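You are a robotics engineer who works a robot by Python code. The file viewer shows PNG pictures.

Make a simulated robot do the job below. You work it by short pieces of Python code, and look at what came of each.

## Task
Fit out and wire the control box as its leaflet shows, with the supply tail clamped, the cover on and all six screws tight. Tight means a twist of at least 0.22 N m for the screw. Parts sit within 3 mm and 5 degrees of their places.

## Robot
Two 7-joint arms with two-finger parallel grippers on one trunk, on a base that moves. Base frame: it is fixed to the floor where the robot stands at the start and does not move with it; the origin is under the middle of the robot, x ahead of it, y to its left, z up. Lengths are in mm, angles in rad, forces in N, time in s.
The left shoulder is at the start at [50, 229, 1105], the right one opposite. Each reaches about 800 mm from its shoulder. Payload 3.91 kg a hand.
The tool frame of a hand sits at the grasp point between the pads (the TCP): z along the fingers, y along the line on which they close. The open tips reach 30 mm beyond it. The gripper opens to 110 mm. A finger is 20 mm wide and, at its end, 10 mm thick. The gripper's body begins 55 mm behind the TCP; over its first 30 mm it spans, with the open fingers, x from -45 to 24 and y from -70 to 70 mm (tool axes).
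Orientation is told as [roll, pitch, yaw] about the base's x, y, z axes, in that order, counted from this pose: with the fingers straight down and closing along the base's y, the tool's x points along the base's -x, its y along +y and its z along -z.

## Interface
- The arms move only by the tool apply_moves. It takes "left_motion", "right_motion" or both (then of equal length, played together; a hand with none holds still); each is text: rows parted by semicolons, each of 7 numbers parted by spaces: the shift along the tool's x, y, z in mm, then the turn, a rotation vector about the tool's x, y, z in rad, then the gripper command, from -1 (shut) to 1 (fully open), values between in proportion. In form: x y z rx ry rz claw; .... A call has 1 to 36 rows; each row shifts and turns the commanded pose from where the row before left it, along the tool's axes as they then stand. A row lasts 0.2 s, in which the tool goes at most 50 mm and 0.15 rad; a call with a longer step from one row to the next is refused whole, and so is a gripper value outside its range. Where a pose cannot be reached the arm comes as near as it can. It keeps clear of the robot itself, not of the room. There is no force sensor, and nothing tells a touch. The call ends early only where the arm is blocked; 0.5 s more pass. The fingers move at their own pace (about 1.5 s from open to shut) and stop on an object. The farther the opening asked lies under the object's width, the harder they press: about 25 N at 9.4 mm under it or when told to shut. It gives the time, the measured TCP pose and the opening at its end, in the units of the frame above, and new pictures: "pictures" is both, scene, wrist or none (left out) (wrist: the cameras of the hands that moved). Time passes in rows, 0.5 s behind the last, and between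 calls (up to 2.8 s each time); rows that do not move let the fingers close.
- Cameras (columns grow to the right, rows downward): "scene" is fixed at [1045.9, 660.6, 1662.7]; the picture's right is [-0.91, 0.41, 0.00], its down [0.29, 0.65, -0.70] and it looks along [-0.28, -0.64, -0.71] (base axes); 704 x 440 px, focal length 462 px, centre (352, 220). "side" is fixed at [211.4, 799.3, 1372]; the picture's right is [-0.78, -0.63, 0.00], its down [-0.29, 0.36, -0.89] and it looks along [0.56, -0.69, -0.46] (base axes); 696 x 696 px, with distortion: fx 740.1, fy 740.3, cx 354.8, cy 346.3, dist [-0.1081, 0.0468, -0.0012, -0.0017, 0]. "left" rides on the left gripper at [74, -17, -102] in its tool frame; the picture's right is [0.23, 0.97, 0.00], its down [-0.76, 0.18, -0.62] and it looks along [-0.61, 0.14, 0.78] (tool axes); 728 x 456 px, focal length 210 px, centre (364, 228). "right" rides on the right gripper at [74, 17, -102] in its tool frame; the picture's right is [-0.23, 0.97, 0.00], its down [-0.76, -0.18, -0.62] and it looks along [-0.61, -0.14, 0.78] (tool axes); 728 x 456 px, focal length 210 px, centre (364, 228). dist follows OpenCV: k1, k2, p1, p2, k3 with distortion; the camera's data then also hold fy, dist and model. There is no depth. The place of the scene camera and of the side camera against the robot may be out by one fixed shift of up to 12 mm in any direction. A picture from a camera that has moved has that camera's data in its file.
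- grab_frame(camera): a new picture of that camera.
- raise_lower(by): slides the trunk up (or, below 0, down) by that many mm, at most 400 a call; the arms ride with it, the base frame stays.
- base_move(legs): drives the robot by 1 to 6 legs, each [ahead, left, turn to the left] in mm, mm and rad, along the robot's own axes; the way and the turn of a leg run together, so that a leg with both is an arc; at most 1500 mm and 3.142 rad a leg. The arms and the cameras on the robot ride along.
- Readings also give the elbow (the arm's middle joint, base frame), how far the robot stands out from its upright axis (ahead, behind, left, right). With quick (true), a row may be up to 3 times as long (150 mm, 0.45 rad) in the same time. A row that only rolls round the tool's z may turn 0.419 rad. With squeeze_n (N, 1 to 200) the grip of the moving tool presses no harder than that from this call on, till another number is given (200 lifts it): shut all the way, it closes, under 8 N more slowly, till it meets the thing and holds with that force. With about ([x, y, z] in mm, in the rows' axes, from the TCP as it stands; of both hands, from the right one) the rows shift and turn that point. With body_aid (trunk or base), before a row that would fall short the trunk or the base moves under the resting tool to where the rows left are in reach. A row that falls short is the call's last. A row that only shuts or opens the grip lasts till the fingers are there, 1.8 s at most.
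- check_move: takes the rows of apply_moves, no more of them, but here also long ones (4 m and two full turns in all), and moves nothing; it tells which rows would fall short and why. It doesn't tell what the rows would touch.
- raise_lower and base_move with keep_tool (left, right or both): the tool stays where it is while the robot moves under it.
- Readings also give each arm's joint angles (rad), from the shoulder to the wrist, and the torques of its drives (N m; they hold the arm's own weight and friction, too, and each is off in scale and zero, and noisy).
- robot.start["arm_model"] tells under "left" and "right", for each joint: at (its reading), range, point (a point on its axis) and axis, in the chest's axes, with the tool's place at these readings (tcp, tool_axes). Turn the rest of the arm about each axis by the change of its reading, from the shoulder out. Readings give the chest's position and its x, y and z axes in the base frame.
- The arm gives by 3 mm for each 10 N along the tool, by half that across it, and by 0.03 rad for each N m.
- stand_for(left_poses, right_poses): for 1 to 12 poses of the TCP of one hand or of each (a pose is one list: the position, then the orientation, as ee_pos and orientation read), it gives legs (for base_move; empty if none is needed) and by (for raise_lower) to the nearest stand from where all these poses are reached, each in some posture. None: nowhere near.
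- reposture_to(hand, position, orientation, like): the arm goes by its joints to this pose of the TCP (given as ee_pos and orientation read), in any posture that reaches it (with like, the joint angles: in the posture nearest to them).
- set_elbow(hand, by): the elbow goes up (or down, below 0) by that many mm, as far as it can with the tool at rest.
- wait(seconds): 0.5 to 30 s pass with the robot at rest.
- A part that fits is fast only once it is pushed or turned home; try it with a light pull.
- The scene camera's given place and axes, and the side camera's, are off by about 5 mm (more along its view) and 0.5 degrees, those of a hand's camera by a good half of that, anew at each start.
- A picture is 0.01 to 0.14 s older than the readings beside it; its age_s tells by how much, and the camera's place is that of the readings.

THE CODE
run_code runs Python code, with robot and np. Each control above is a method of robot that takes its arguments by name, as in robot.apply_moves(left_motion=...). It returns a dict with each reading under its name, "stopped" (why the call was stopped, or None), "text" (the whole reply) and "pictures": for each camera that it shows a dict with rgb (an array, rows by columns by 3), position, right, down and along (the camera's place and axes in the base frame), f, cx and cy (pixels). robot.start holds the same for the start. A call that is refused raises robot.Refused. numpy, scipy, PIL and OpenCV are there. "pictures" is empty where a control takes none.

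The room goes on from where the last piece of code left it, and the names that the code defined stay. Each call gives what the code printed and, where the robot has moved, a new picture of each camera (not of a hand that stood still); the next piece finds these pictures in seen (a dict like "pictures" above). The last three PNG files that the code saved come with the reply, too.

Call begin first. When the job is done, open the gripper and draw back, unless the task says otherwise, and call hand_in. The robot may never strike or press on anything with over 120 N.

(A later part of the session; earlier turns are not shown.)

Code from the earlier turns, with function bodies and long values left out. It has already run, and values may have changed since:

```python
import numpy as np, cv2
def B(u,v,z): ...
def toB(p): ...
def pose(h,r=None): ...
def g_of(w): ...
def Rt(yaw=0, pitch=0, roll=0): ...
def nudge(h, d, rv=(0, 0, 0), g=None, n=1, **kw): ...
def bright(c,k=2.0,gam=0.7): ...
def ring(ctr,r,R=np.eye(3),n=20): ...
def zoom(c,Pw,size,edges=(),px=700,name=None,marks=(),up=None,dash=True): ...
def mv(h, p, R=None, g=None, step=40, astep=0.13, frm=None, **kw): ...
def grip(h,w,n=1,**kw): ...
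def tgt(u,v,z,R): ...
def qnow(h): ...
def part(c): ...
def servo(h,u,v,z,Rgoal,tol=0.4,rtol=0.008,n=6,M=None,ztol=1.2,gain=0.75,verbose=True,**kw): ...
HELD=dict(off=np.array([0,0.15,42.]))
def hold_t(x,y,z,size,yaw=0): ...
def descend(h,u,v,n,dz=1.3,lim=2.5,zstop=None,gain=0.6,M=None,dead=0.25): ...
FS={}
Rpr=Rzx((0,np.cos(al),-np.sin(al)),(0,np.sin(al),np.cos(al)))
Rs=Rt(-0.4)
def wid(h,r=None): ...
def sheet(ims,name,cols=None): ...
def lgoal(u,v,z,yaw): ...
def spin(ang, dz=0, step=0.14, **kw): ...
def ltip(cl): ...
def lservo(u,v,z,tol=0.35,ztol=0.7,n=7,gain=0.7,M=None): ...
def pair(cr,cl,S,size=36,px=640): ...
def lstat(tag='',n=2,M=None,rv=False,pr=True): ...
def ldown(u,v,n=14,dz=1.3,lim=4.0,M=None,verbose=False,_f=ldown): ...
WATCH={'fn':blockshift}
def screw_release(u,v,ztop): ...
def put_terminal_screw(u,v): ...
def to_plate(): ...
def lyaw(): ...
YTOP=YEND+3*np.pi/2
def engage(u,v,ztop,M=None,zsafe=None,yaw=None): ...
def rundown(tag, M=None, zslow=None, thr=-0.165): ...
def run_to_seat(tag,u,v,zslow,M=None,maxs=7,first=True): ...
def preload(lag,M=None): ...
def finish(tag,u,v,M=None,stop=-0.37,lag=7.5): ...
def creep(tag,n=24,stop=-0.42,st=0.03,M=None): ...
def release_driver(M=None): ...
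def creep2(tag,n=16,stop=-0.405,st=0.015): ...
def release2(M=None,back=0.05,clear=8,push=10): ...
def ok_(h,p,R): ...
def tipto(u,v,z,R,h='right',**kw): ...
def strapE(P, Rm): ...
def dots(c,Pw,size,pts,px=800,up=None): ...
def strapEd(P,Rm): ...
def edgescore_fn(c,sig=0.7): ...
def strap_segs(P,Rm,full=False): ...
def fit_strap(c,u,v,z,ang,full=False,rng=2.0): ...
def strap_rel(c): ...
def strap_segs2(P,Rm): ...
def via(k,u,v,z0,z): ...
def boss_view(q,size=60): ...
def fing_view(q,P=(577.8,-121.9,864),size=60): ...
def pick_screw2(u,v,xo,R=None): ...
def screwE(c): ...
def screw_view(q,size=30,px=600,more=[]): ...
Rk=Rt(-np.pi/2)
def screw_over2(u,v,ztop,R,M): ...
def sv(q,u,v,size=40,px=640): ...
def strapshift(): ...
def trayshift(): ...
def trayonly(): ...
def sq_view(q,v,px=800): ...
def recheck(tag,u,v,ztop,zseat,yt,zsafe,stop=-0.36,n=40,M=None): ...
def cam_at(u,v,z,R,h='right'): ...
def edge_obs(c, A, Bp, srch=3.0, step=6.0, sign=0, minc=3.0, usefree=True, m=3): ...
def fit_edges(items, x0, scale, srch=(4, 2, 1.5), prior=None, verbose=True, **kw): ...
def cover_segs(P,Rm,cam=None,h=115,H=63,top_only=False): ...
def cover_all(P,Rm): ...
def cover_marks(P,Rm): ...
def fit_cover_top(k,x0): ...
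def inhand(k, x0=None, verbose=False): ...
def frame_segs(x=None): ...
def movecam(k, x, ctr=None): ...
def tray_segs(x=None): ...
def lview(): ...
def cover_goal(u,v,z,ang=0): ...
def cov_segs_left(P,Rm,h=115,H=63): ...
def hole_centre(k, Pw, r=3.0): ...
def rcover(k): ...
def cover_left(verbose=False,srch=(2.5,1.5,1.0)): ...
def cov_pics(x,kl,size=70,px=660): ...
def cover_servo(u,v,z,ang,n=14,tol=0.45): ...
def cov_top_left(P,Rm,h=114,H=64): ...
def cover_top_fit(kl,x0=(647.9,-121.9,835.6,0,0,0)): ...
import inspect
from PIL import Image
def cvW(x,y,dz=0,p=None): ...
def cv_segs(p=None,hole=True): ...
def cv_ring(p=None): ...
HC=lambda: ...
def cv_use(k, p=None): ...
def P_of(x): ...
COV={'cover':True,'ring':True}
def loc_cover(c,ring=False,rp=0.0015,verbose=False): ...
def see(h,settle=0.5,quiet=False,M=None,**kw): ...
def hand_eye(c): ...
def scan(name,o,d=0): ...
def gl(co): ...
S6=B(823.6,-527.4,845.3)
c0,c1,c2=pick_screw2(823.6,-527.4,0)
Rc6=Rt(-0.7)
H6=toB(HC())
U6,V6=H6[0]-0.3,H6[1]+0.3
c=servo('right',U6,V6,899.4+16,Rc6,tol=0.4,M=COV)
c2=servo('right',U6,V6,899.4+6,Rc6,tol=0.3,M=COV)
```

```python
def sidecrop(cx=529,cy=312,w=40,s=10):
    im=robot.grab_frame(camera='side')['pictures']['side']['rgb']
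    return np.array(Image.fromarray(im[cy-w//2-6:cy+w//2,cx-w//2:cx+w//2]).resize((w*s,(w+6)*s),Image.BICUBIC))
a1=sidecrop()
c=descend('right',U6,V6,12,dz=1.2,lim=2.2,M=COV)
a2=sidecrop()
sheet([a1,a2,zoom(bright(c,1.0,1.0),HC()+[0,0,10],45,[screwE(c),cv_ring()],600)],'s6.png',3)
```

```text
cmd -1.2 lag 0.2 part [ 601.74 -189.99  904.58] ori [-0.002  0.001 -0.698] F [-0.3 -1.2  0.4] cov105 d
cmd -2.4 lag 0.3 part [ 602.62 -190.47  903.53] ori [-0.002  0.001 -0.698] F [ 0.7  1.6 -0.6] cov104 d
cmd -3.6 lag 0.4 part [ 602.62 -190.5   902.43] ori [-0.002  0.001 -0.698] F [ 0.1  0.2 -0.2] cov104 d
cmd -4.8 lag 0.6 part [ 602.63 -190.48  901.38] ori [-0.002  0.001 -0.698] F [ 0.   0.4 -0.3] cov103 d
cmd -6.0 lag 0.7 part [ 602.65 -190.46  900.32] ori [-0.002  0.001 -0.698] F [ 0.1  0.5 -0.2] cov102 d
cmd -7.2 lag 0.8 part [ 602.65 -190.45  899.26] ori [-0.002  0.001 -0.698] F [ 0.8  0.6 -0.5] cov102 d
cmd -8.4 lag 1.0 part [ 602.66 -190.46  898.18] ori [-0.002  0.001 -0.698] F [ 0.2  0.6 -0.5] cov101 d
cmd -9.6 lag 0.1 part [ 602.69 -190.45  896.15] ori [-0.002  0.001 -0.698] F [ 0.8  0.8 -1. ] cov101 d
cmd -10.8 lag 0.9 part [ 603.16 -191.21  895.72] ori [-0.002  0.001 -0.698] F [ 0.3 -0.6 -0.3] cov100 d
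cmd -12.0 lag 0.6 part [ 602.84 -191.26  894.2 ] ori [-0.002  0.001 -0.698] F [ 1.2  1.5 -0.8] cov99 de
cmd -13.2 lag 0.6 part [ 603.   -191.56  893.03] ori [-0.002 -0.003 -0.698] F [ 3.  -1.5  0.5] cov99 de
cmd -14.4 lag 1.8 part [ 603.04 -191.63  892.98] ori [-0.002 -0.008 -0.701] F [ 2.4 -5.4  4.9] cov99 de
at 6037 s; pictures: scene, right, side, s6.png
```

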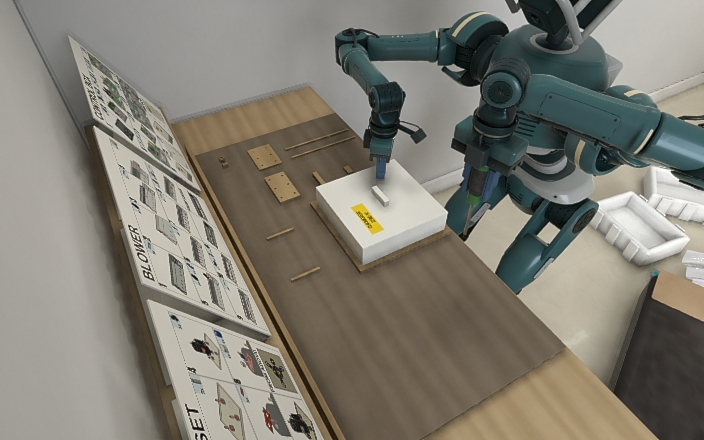

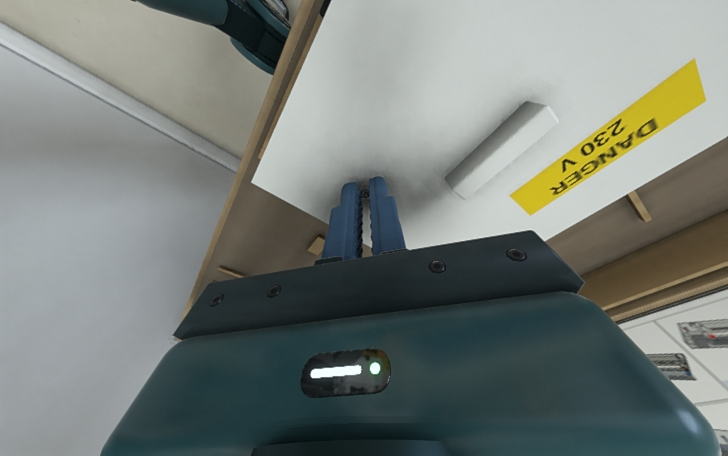

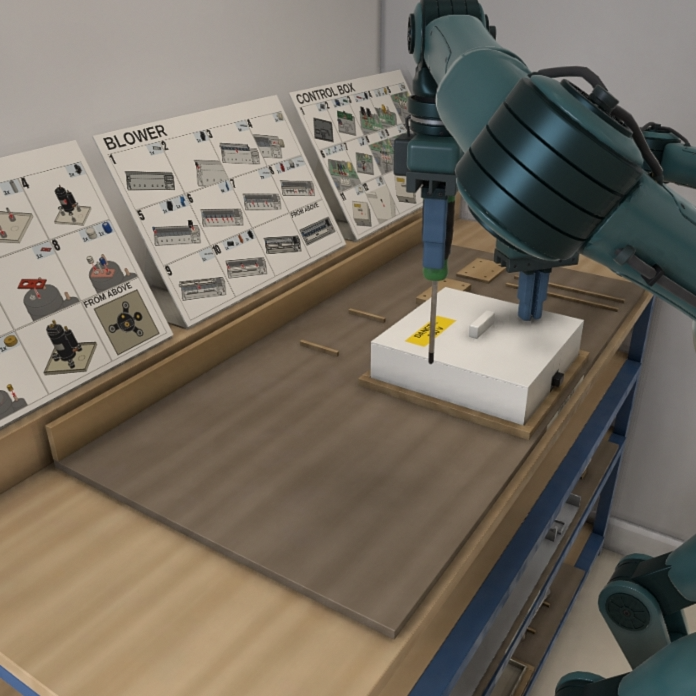

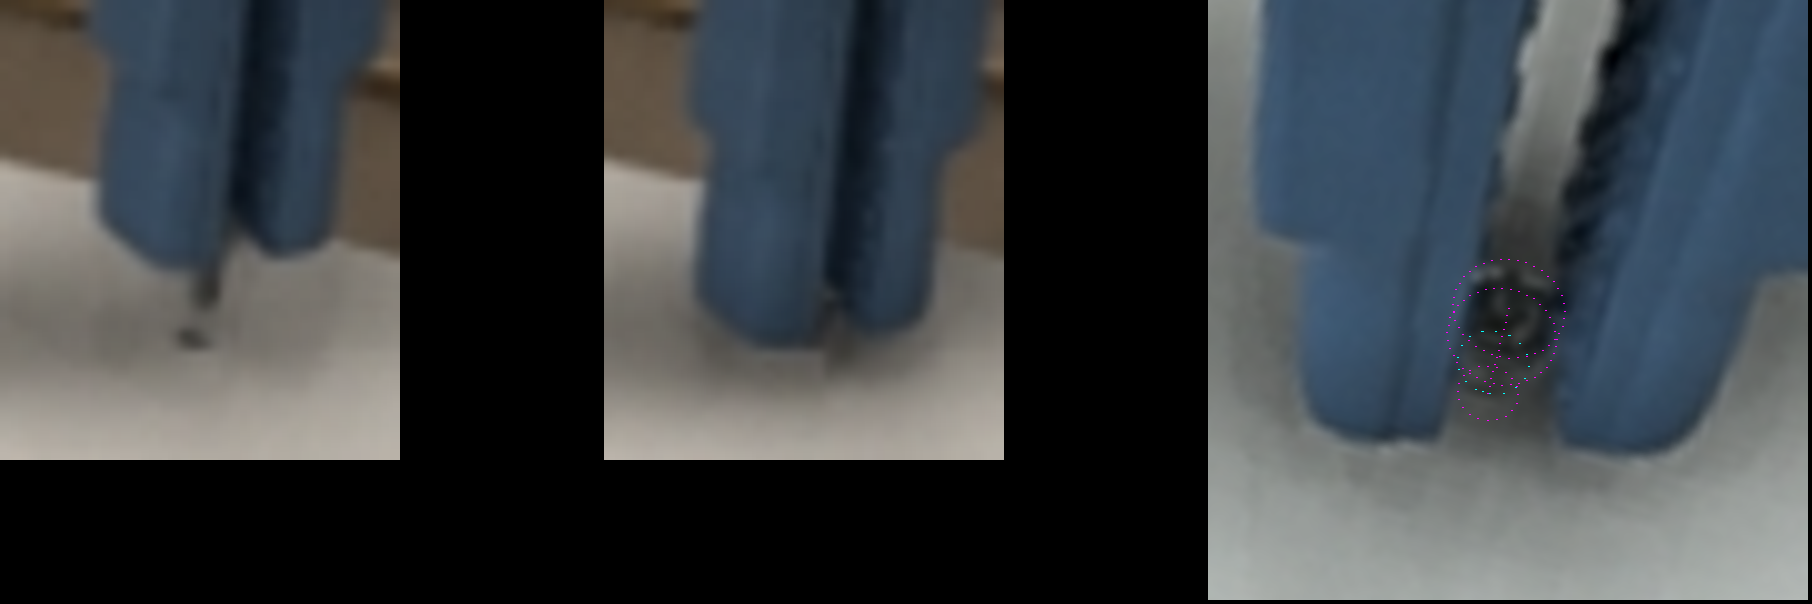

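```python
nudge('right',(0.4,-0.8,0.6),n=2); c=see('right'); print(part(c).round(2))
grip('right',12.5); c1=see('right')
nudge('right',(0,0,6),n=3); nudge('right',(0,0,25),n=3); c2=see('right')
HELD.clear(); hold_t(0,0,0,(1,1,1))
mv('right',B(610,-170,975),Rt(-1.3),g=g_of(40)); c3=see('right')
mv('right',B(650,-175,965),Rt(0.0)); c4=see('right')
S6=B(H6[0],H6[1],907.4)
sheet([zoom(k,S6,36,[ring(S6,4.3),ring(S6-[0,0,4.3],4.3),cv_ring()],450) for k in (c1,c2,c3,c4)]+[sidecrop()],'s6.png',3)
```

```text
view 3119 tcp [ 602.87 -191.62  934.31] ori [-0.0005 -0.0058 -0.6994] w 7.3 cov99 dev [0.2 1.4 0.7] rot [-0. -3.  1.] n{0: 11, 1: 16, 2: 0, 3: 22, 4: 6, 5: 19, 6: 6, 7: 19}
[ 603.03 -191.58  893.03]
view 3120 tcp [ 602.01 -191.05  933.25] ori [-0.0003 -0.0051 -0.6992] w 12.8 cov101 dev [-0.2  1.   0.5] rot [ 0. -2.  2.] n{0: 13, 1: 16, 2: 0, 3: 22, 4: 6, 5: 19, 6: 6, 7: 19}
view 3121 tcp [ 602.49 -191.06  965.01] ori [ 0.     -0.0047 -0.6995] w 12.8 cov131 dev [0.1 1.1 0.6] rot [ 1. -1.  0.] n{0: 13, 1: 30, 2: 15, 3: 23, 4: 6, 5: 19, 6: 6, 7: 19}
view 3122 tcp [ 609.78 -169.2   974.57] ori [-0.0044  0.0005 -1.3017] w 39.6 cov118 dev [ 0.1  1.2 -0.3] rot [ 0. -2.  3.] n{0: 21, 1: 34, 2: 0, 3: 32, 4: 6, 5: 13, 6: 0, 7: 12}
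view 3123 tcp [ 649.75 -173.4   965.19] ori [ 0.0018  0.0017 -0.002 ] w 39.6 cov94 dev [0.6 1.7 0.5] rot [1. 1. 1.] n{0: 27, 1: 0, 2: 32, 3: 0, 4: 0, 5: 13, 6: 6, 7: 16}
at 6047 s; pictures: scene, right, side, s6.png
```

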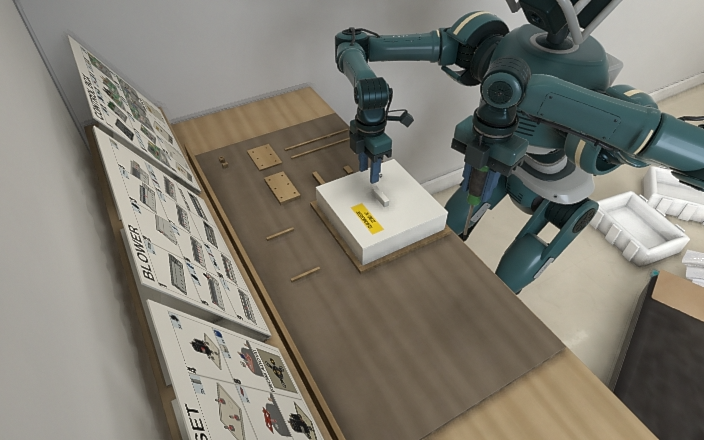

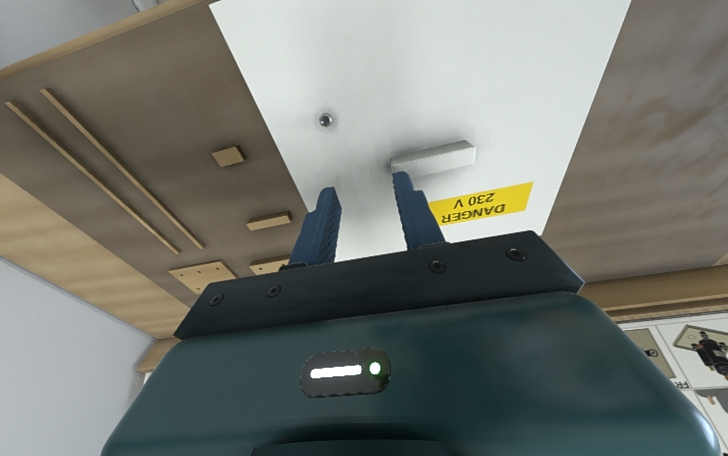

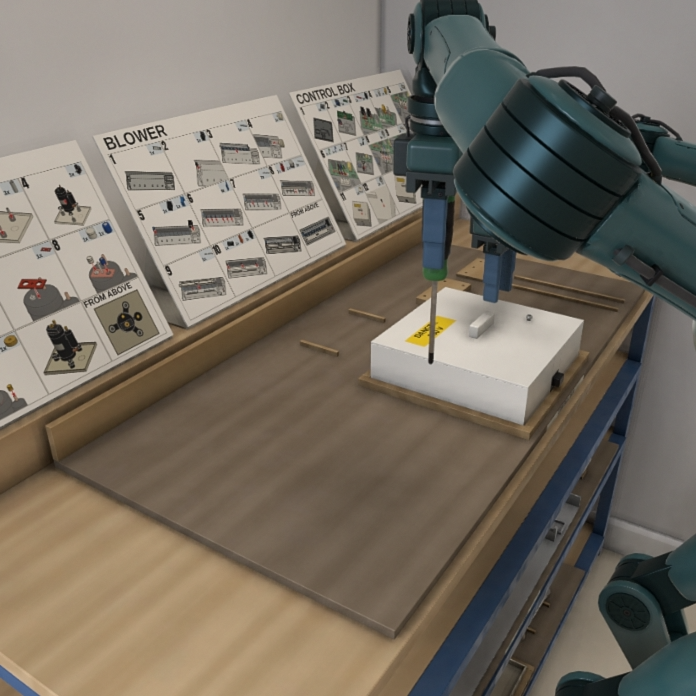

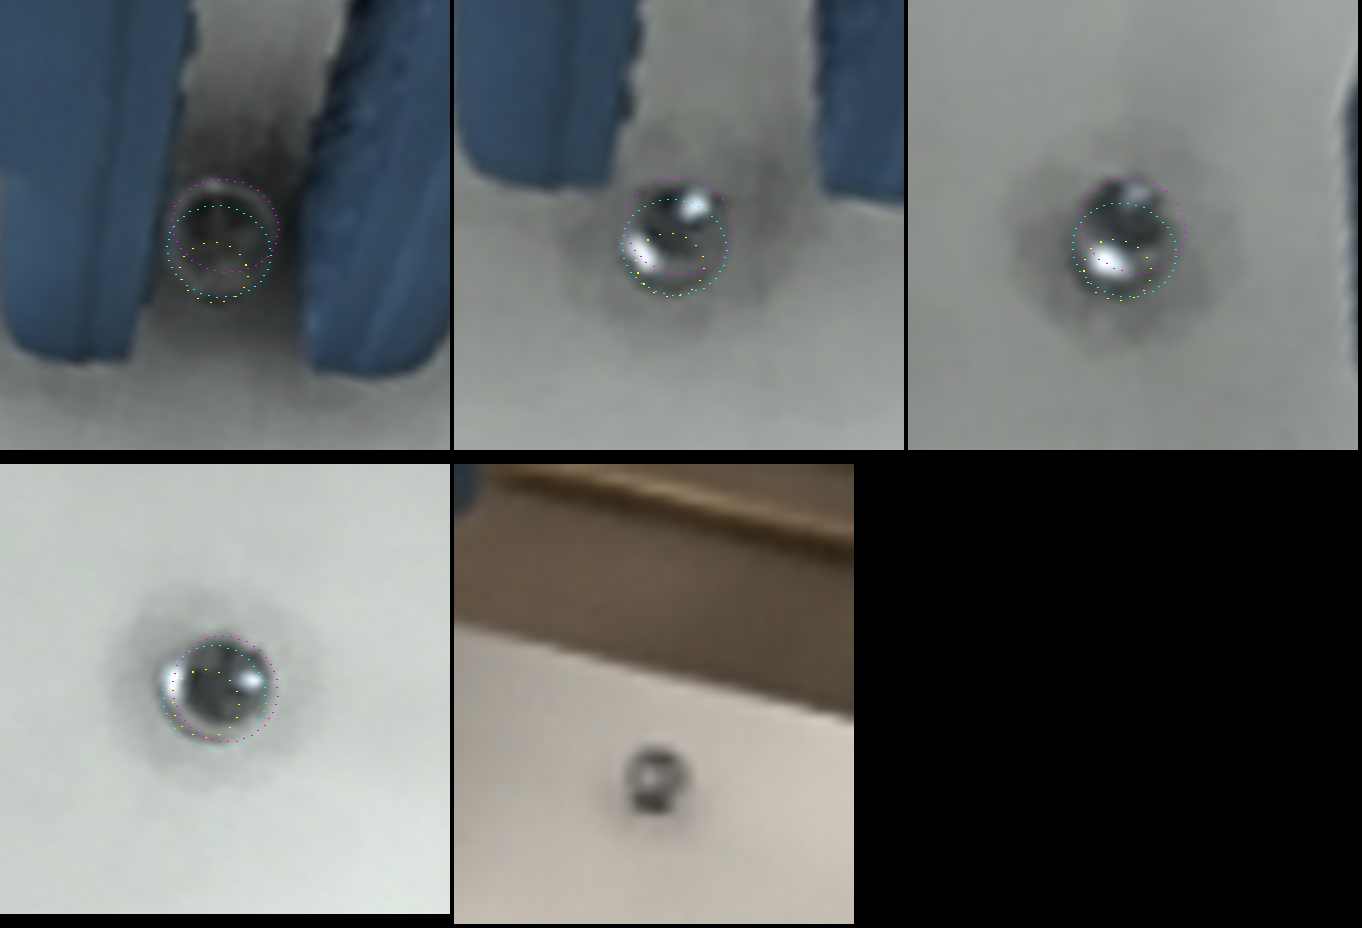

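```python
mv('right',B(620,-230,1000),Rk,g=g_of(70))
print(ok_('right',B(603,-275,985),Rpr))
mv('right',B(603,-275,990),Rpr)
cr=see('right')
p,R=pose('left'); print(toB(p),lyaw(),qnow('left').round(2))
for z_ in (950,908,898):
    print(z_,ok_('left',*lgoal(603,-191,z_,lyaw())))
```

```text
every row is in reach
view 3124 tcp [ 602.14 -274.75  988.19] ori [ 0.0012  1.0687 -1.5684] w 69.7 cov174 dev [-0.   0.9 -1.1] rot [ 2. -1. -2.] n{1: 45, 2: 45, 3: 34, 4: 6, 5: 19, 6: 6, 7: 19}
[ 608.17061114  120.42257988 1123.7       ] 0.2919999999999999 [ 2.35  0.82 -1.88  1.83 -1.    1.71 -1.88]
950 every row is in reach
908 every row is in reach
898 every row is in reach
at 6054 s; pictures: scene, right, side
```

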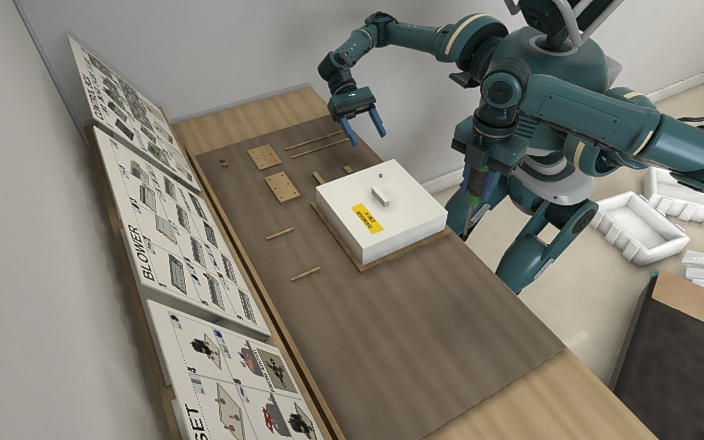

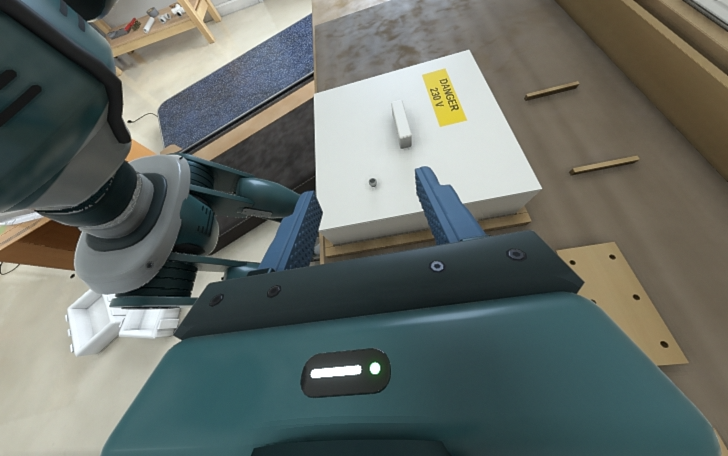

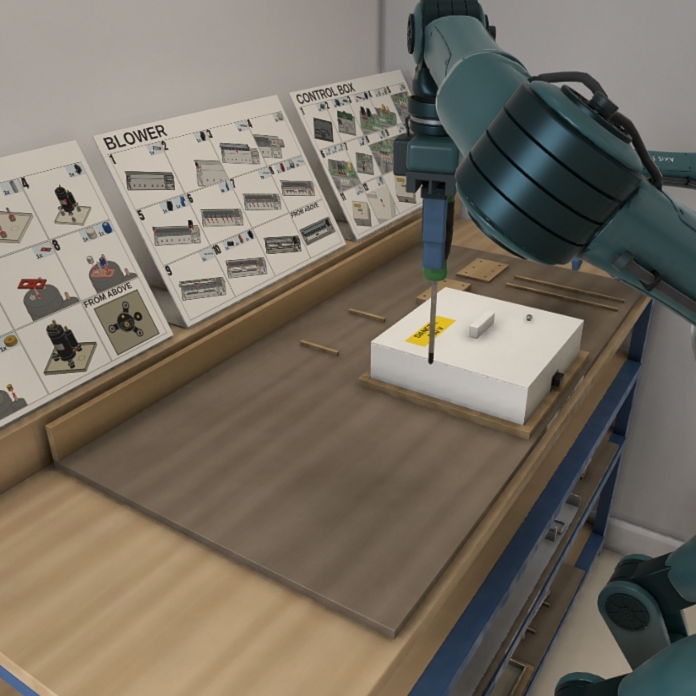

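```python
REFC=cr
def coverwatch():
    c=see('right',quiet=True,M=COV); d=toB(REFC['tcp']-c['tcp']); return [np.round(d*0.5,1).tolist()]
WATCH['fn']=coverwatch
U6,V6,Z6=602.9,-190.9,907.4
spin(-(YTOP+0.39-lyaw()))
print(lyaw(),qnow('left').round(2))
print(ok_('left',*lgoal(U6,V6,950,lyaw())))
mv('left',*lgoal(603,20,965,lyaw()),step=30)
mv('left',*lgoal(U6,V6,950,lyaw()),step=30)
cl=see('left'); print(ltip(cl).round(2),qnow('left').round(2))
cl=lservo(U6,V6,Z6+14,tol=0.6,ztol=1.5,n=4,M=COV)
cr=see('right'); print(coverwatch())
sheet(pair(cr,cl,B(U6,V6,Z6),size=44),'s6.png',2)
```

```text
4.302185307179586 [ 2.56  0.75 -2.15  1.83 -0.89  1.57  2.04]
every row is in reach
view 3125 tcp [ 604.12 -188.25 1109.45] ori [ 0.0021 -0.0021 -1.9846] w 29.1 cov130 dev [ 0.8  0.6 -0.2] rot [0. 0. 1.] n{0: 44, 1: 27, 2: 0, 3: 36, 4: 6, 5: 8, 6: 0, 7: 9}
[ 604.17 -189.07  953.45] [ 2.36 -0.12 -1.93  1.28 -0.69  1.45  2.35]
lservo it 1 err [-0.41  0.06  0.33] tilt [-0.     -0.0028] cov114 dev [0.4 1.1 0.4] rot [1. 0. 1.] n{0: 33, 1: 26, 2: 0, 3: 34, 4: 6, 5: 7, 6: 0, 7: 8}
view 3128 tcp [ 602.21 -274.78  988.12] ori [ 0.0001  1.0691 -1.5686] w 69.7 cov173 dev [ 0.2  0.8 -1.2] rot [ 3. -1. -2.] n{1: 45, 2: 44, 3: 34, 4: 6, 5: 19, 6: 6, 7: 19}
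[[-0.0, -0.0, 0.0]]
at 6068 s; pictures: scene, left, side, s6.png
```

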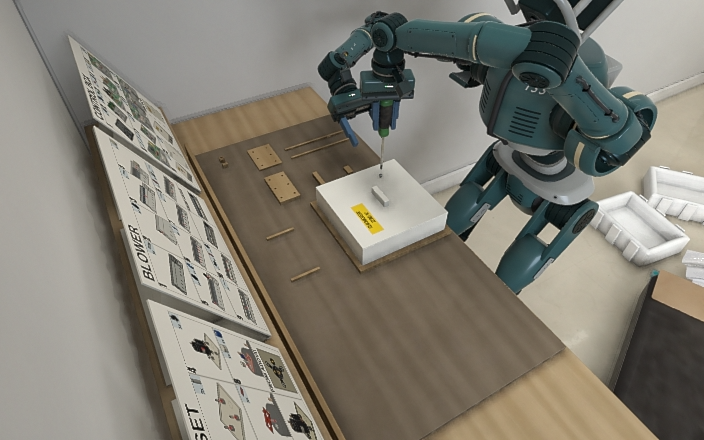

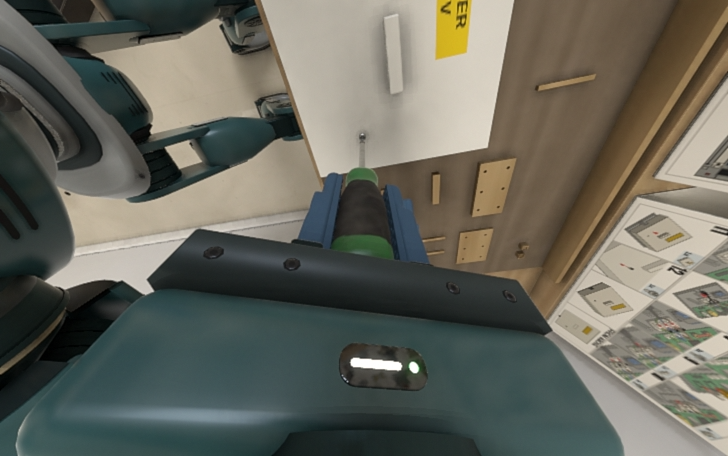

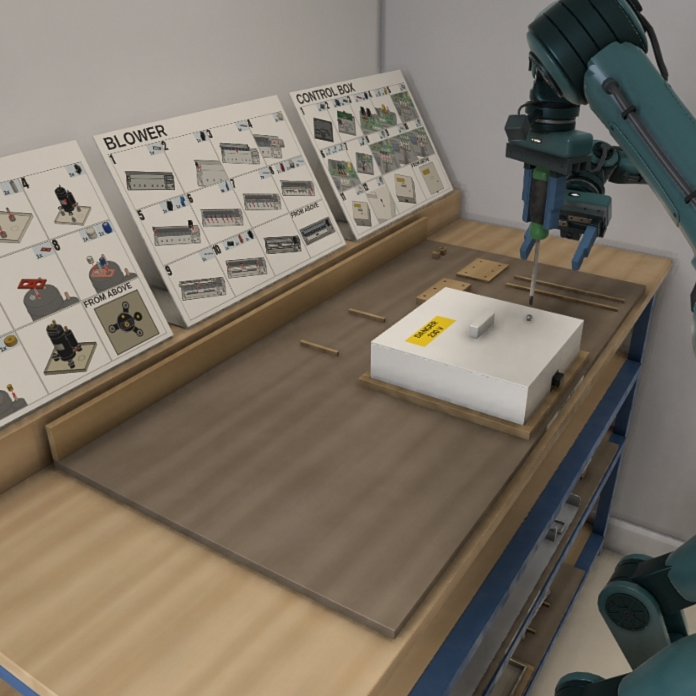

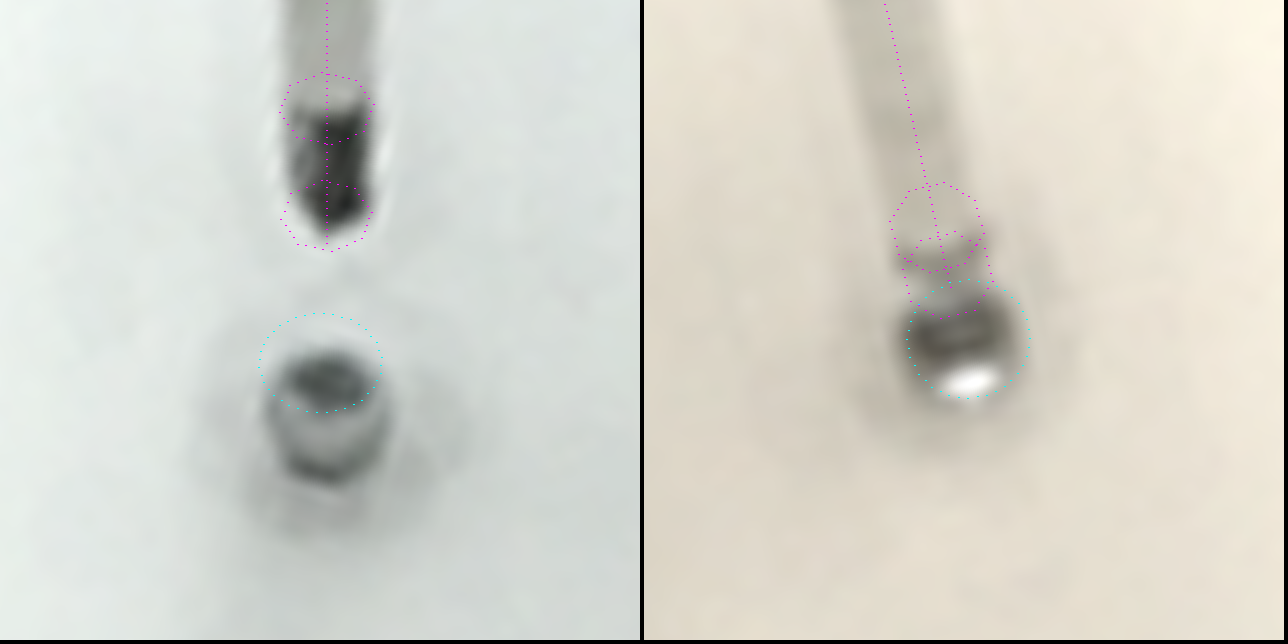

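```python
U6,V6=603.25,-191.4
cl=lservo(U6,V6,Z6+2.5,tol=0.35,ztol=0.8,M=COV)
cr=see('right')
sheet(pair(cr,cl,B(U6,V6,Z6),size=36)+[sidecrop(w=30,s=17)],'s6.png',3)
```

```text
lservo it 6 err [0.69 0.14 0.06] tilt [-0.0003 -0.0036] cov110 dev [ 0.9  0.3 -0. ] rot [ 0. -0.  2.] n{0: 31, 1: 26, 2: 0, 3: 34, 4: 6, 5: 6, 6: 0, 7: 7}
view 3137 tcp [ 602.2  -274.75  988.15] ori [ 0.0001  1.069  -1.5686] w 69.7 cov164 dev [ 0.2  0.8 -1.1] rot [ 3. -1. -2.] n{1: 45, 2: 35, 3: 34, 4: 6, 5: 19, 6: 6, 7: 19}
at 6076 s; pictures: scene, left, side, s6.png
```

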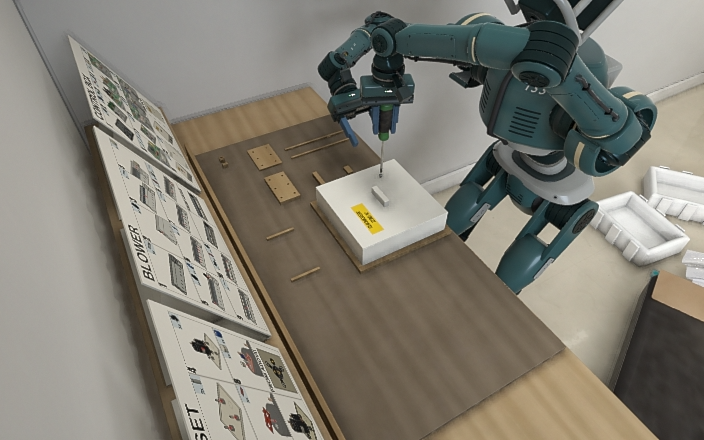

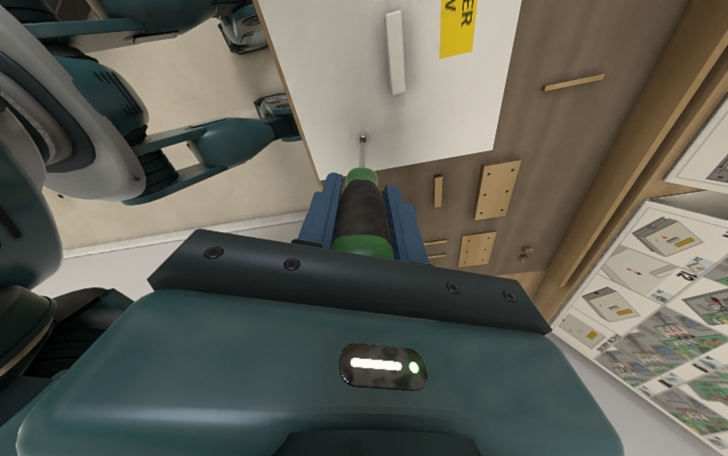

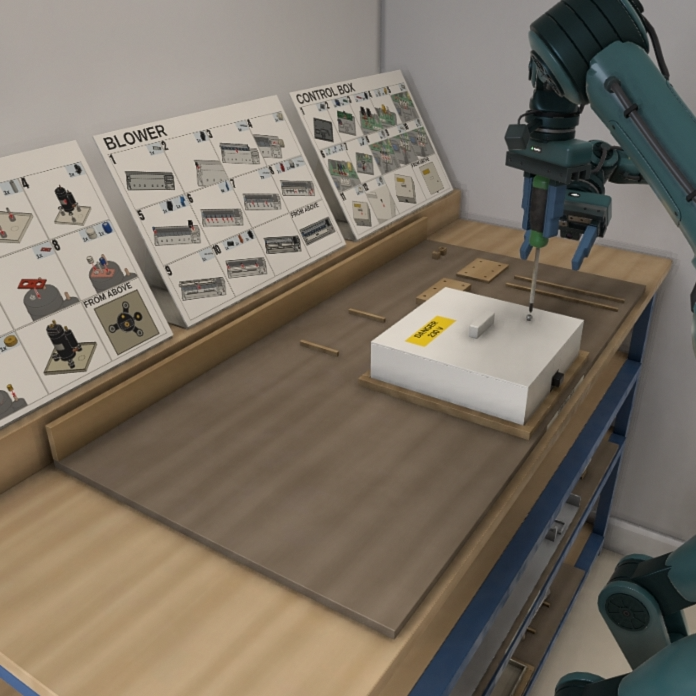

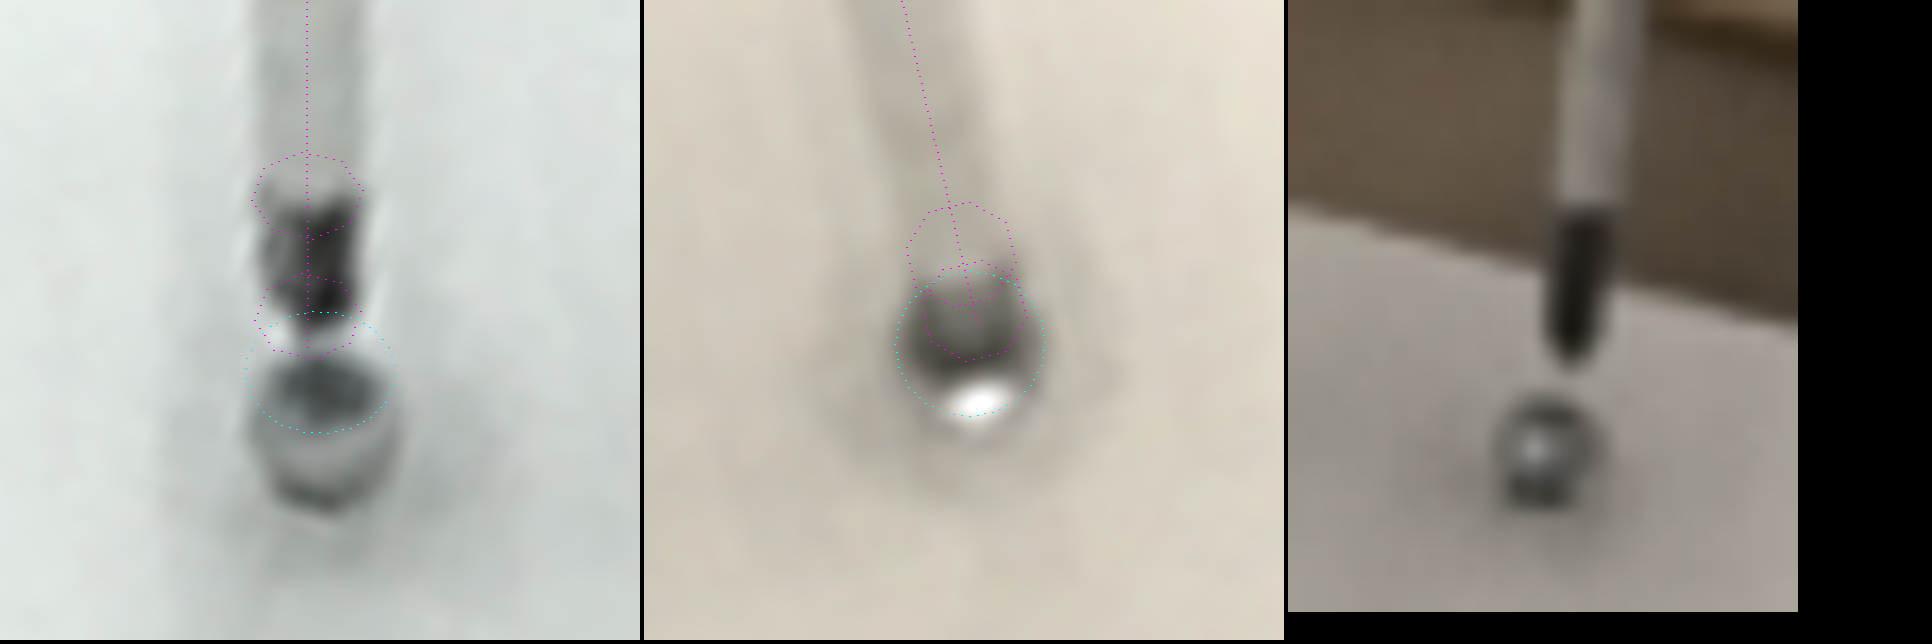

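```python
r=ldown(U6,V6,lim=4.0,M=COV)
r=lstat('c6',n=2,M=COV); print(coverwatch())
hit=rundown('c6',COV,zslow=900.3); print(hit,coverwatch())
cl=see('left',quiet=True); cr=see('right',quiet=True)
sheet(pair(cr,cl,B(U6,V6,Z6),size=36)+[sidecrop(w=30,s=17)],'s6.png',3)
```

```text
down [908.4, 907.2, 906.0, 905.6, 903.6, 903.3, 901.8, 901.6, 901.6, 901.6] at [ 603.34 -191.53  901.57] lag 4.7 F [ 0.3 -0.1  9.3]
c6 yaw 4.30 q7 2.38 vis [ 603.36 -191.57  901.56] lag 4.7 t7 -0.005 w 29.1
[[0.3, -0.1, -0.2]]
c6 yaw -0.80 z [901.3, 901.4, 901.2, 900.3, 900.6, 901.0, 900.6] t7 [-0.11, -0.09, -0.13, -0.08, -0.05, -0.03, -0.14] lag 4.4 uv [ 602.95 -191.02]
False [[0.2, -0.1, -0.1]]
at 6104 s; pictures: scene, left, side, s6.png
```

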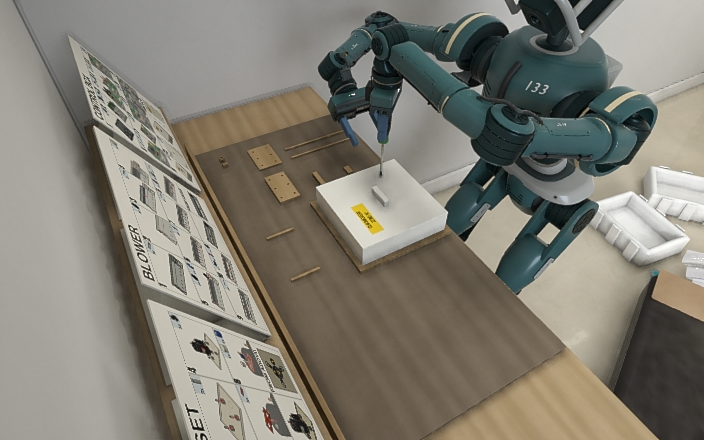

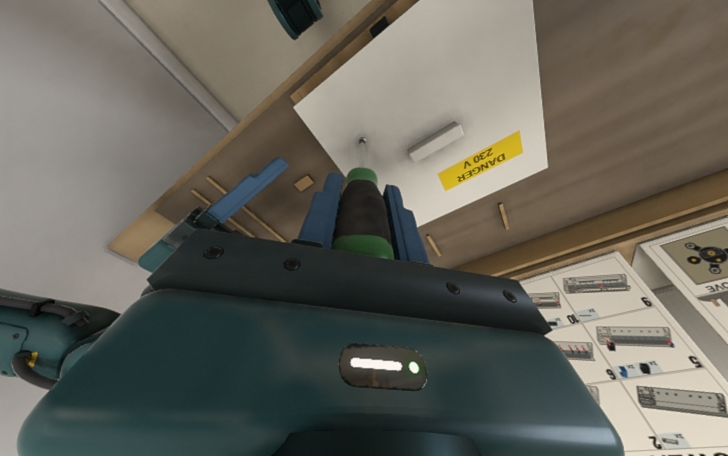

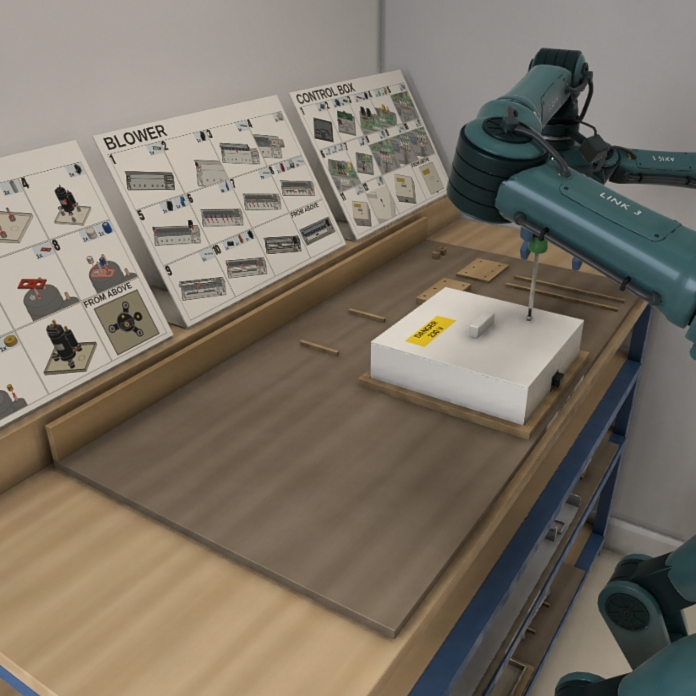

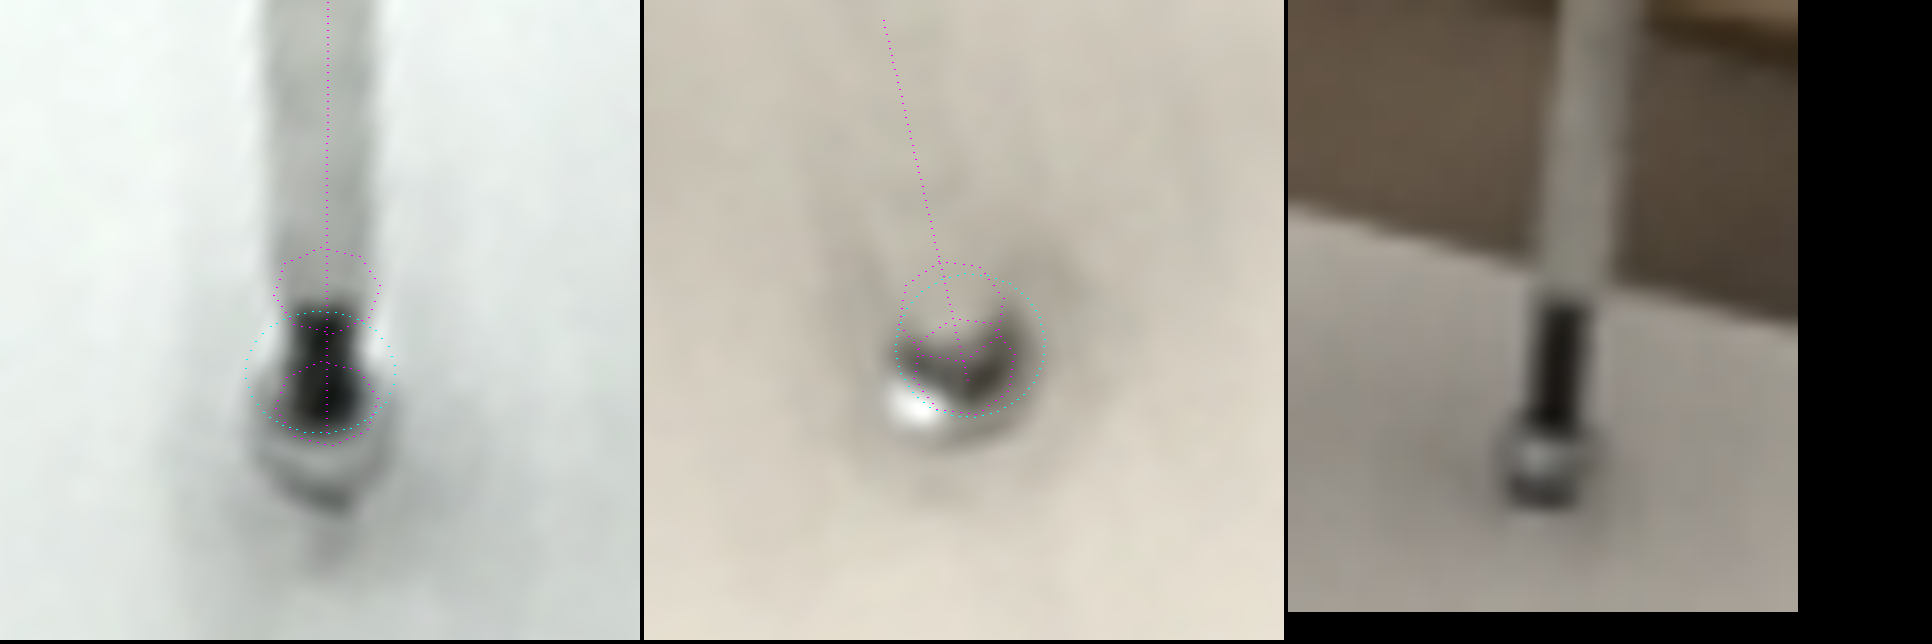

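```python
U6,V6=603.15,-191.3
hit=run_to_seat('c6',U6,V6,900.6,M=COV,maxs=3,first=False); print(hit,coverwatch())
cl=see('left',quiet=True); cr=see('right',quiet=True)
sheet(pair(cr,cl,B(U6,V6,Z6-3),size=36)+[sidecrop(w=30,s=17)],'s6.png',3)
```

```text
unloaded in 1 0 steps, net -0.03 0.02
lservo it 1 err [ 0.13  0.14 -0.71] tilt [ 0.0018 -0.0012] cov95 dev [-0.   0.8  0.5] rot [0. 0. 1.] n{0: 34, 1: 15, 2: 0, 3: 38, 4: 5, 5: 0, 6: 0, 7: 3}
down [904.6, 903.3, 902.0, 900.7, 900.7, 900.7, 900.7, 900.7] at [ 603.29 -191.7   900.68] lag 5.1 F [-0.2  0.2 11.1]
c6 yaw -0.79 z [900.8, 900.5, 900.6, 900.4, 900.0, 900.2, 900.0, 900.3, 900.0, 899.9] t7 [-0.06, -0.04, -0.12, -0.11, -0.1, -0.08, -0.02, -0.07, -0.1, -0.08] lag 5.0 uv [ 603.  -190.9]
lservo it 1 err [ 0.4  -0.31 -0.32] tilt [ 0.0068 -0.0003] cov94 dev [-0.3  0.3 -0.4] rot [-0.  0.  1.] n{0: 35, 1: 16, 2: 0, 3: 33, 4: 6, 5: 0, 6: 0, 7: 4}
down [904.3, 902.9, 901.7, 900.5, 900.1, 900.1, 900.1, 900.1] at [ 603.45 -191.58  900.13] lag 5.2 F [ 0.9 -0.5 11.5]
c6 yaw -0.81 z [900.1, 900.1, 900.0, 899.9, 900.3, 900.1, 899.5, 899.4, 899.6, 899.5, 899.3, 899.4, 899.3] t7 [-0.08, -0.04, -0.1, -0.11, -0.08, -0.09, -0.03, -0.08, -0.06, -0.11, -0.06, -0.09, -0.1] lag 5.0 uv [ 602.99 -191.04]
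lservo it 2 err [-0.23  0.16 -0.78] tilt [ 0.0027 -0.0075] cov96 dev [-0.   1.4 -0. ] rot [-0. -0.  1.] n{0: 34, 1: 16, 2: 0, 3: 36, 4: 6, 5: 0, 6: 0, 7: 4}
down [903.1, 901.9, 901.1, 899.7, 899.6, 899.6, 899.5, 899.5] at [ 603.42 -191.59  899.53] lag 4.7 F [-0.9 -0.1 12.6]
c6 yaw -0.77 z [899.5, 899.6, 899.4, 899.3, 899.5, 899.7, 899.1, 898.8, 898.8, 898.9, 898.8, 898.6] t7 [-0.12, -0.11, -0.08, -0.06, -0.08, -0.08, -0.1, -0.08, -0.09, -0.08, -0.08, -0.08] lag 4.4 uv [ 603.04 -190.95]
False [[0.0, -0.0, -0.1]]
at 6255 s; pictures: scene, side, s6.png
```

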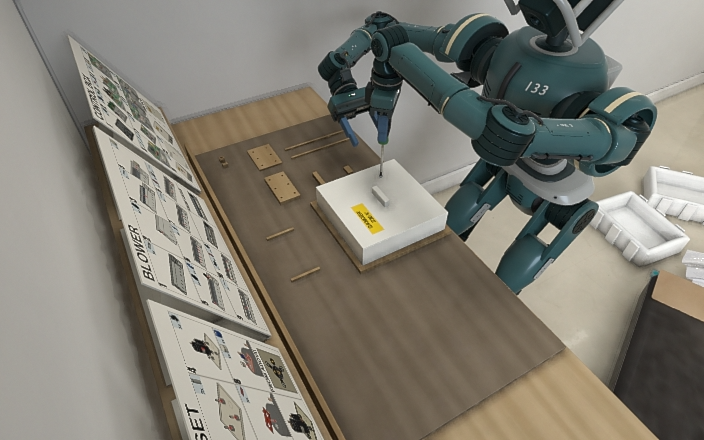

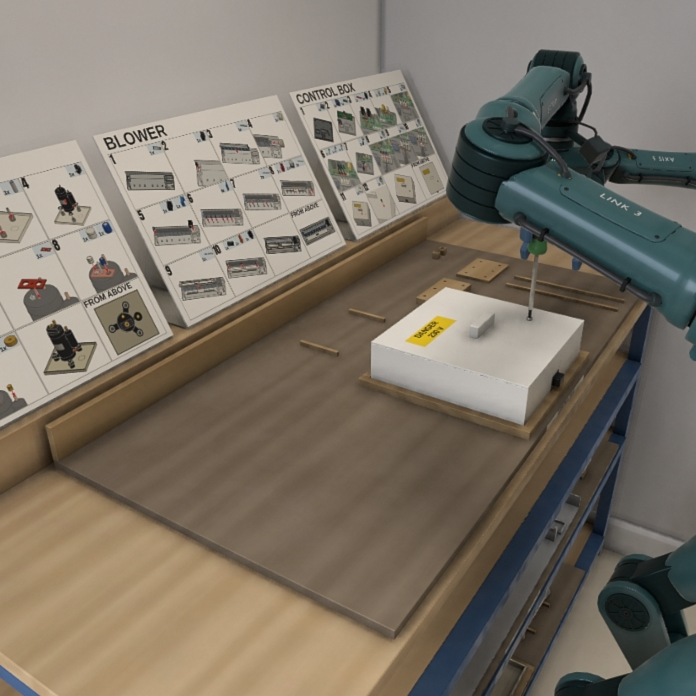

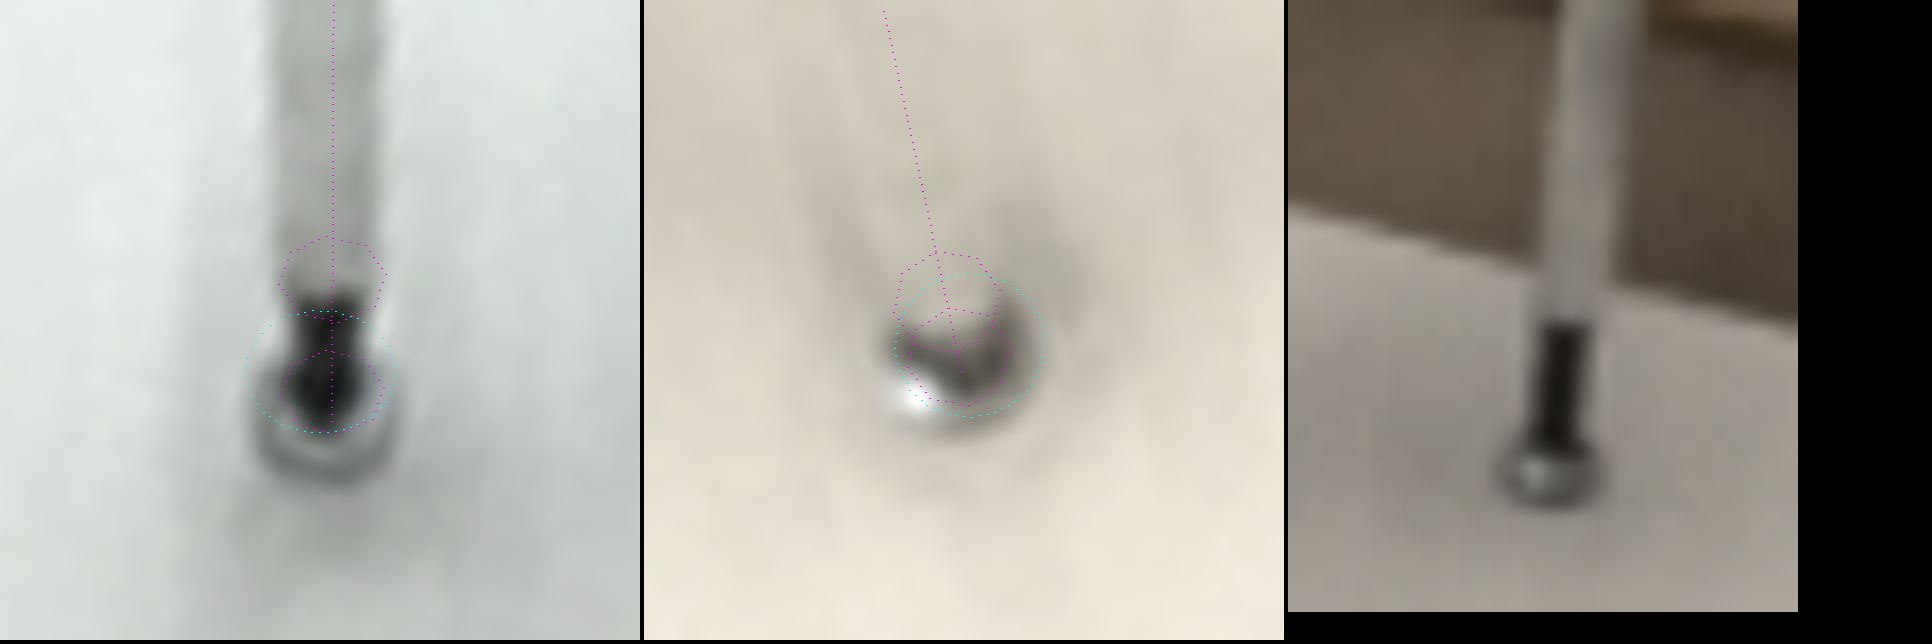

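```python
hit=run_to_seat('c6',U6,V6,900.6,M=COV,maxs=3,first=False); print(hit,coverwatch())
cl=see('left',quiet=True); cr=see('right',quiet=True)
sheet(pair(cr,cl,B(U6,V6,Z6-4),size=36)+[sidecrop(w=30,s=17)],'s6.png',3)
```

```text
lservo it 1 err [-0.11 -0.45 -0.39] tilt [-0.0002  0.0001] cov97 dev [1.1 0.8 0. ] rot [-1. -0.  2.] n{0: 34, 1: 17, 2: 0, 3: 35, 4: 6, 5: 1, 6: 0, 7: 4}
down [902.8, 901.5, 900.3, 899.0, 898.9, 898.9, 898.9, 898.9] at [ 603.38 -191.85  898.93] lag 5.1 F [-0.6  0.3 10.5]
c6 yaw -0.79 z [898.9, 900.0, 898.8, 898.7, 899.0, 898.7, 898.3, 898.2, 898.2, 898.4, 898.1, 898.1, 898.2] t7 [-0.1, -0.08, -0.03, -0.07, -0.1, -0.08, -0.1, -0.03, -0.07, -0.09, -0.05, -0.01, -0.06] lag 5.0 uv [ 602.93 -191.  ]
lservo it 0 err [ 0.19 -0.   -0.96] tilt [ 0.0023 -0.0009] cov96 dev [ 0.1  0.3 -0.4] rot [-0.  0.  0.] n{0: 34, 1: 16, 2: 0, 3: 36, 4: 6, 5: 0, 6: 0, 7: 4}
down [903.4, 902.2, 900.9, 899.7, 898.4, 898.3, 898.3, 898.2] at [ 603.53 -191.64  898.25] lag 4.6 F [ 1.  -0.4  9. ]
c6 yaw 2.79 z [898.4, 899.1, 898.1] t7 [-0.11, -0.1, -0.34] lag 4.6 uv [ 603.15 -191.69]
True [[-0.1, 0.1, -0.1]]
at 6341 s; pictures: scene, left, side, s6.png
```

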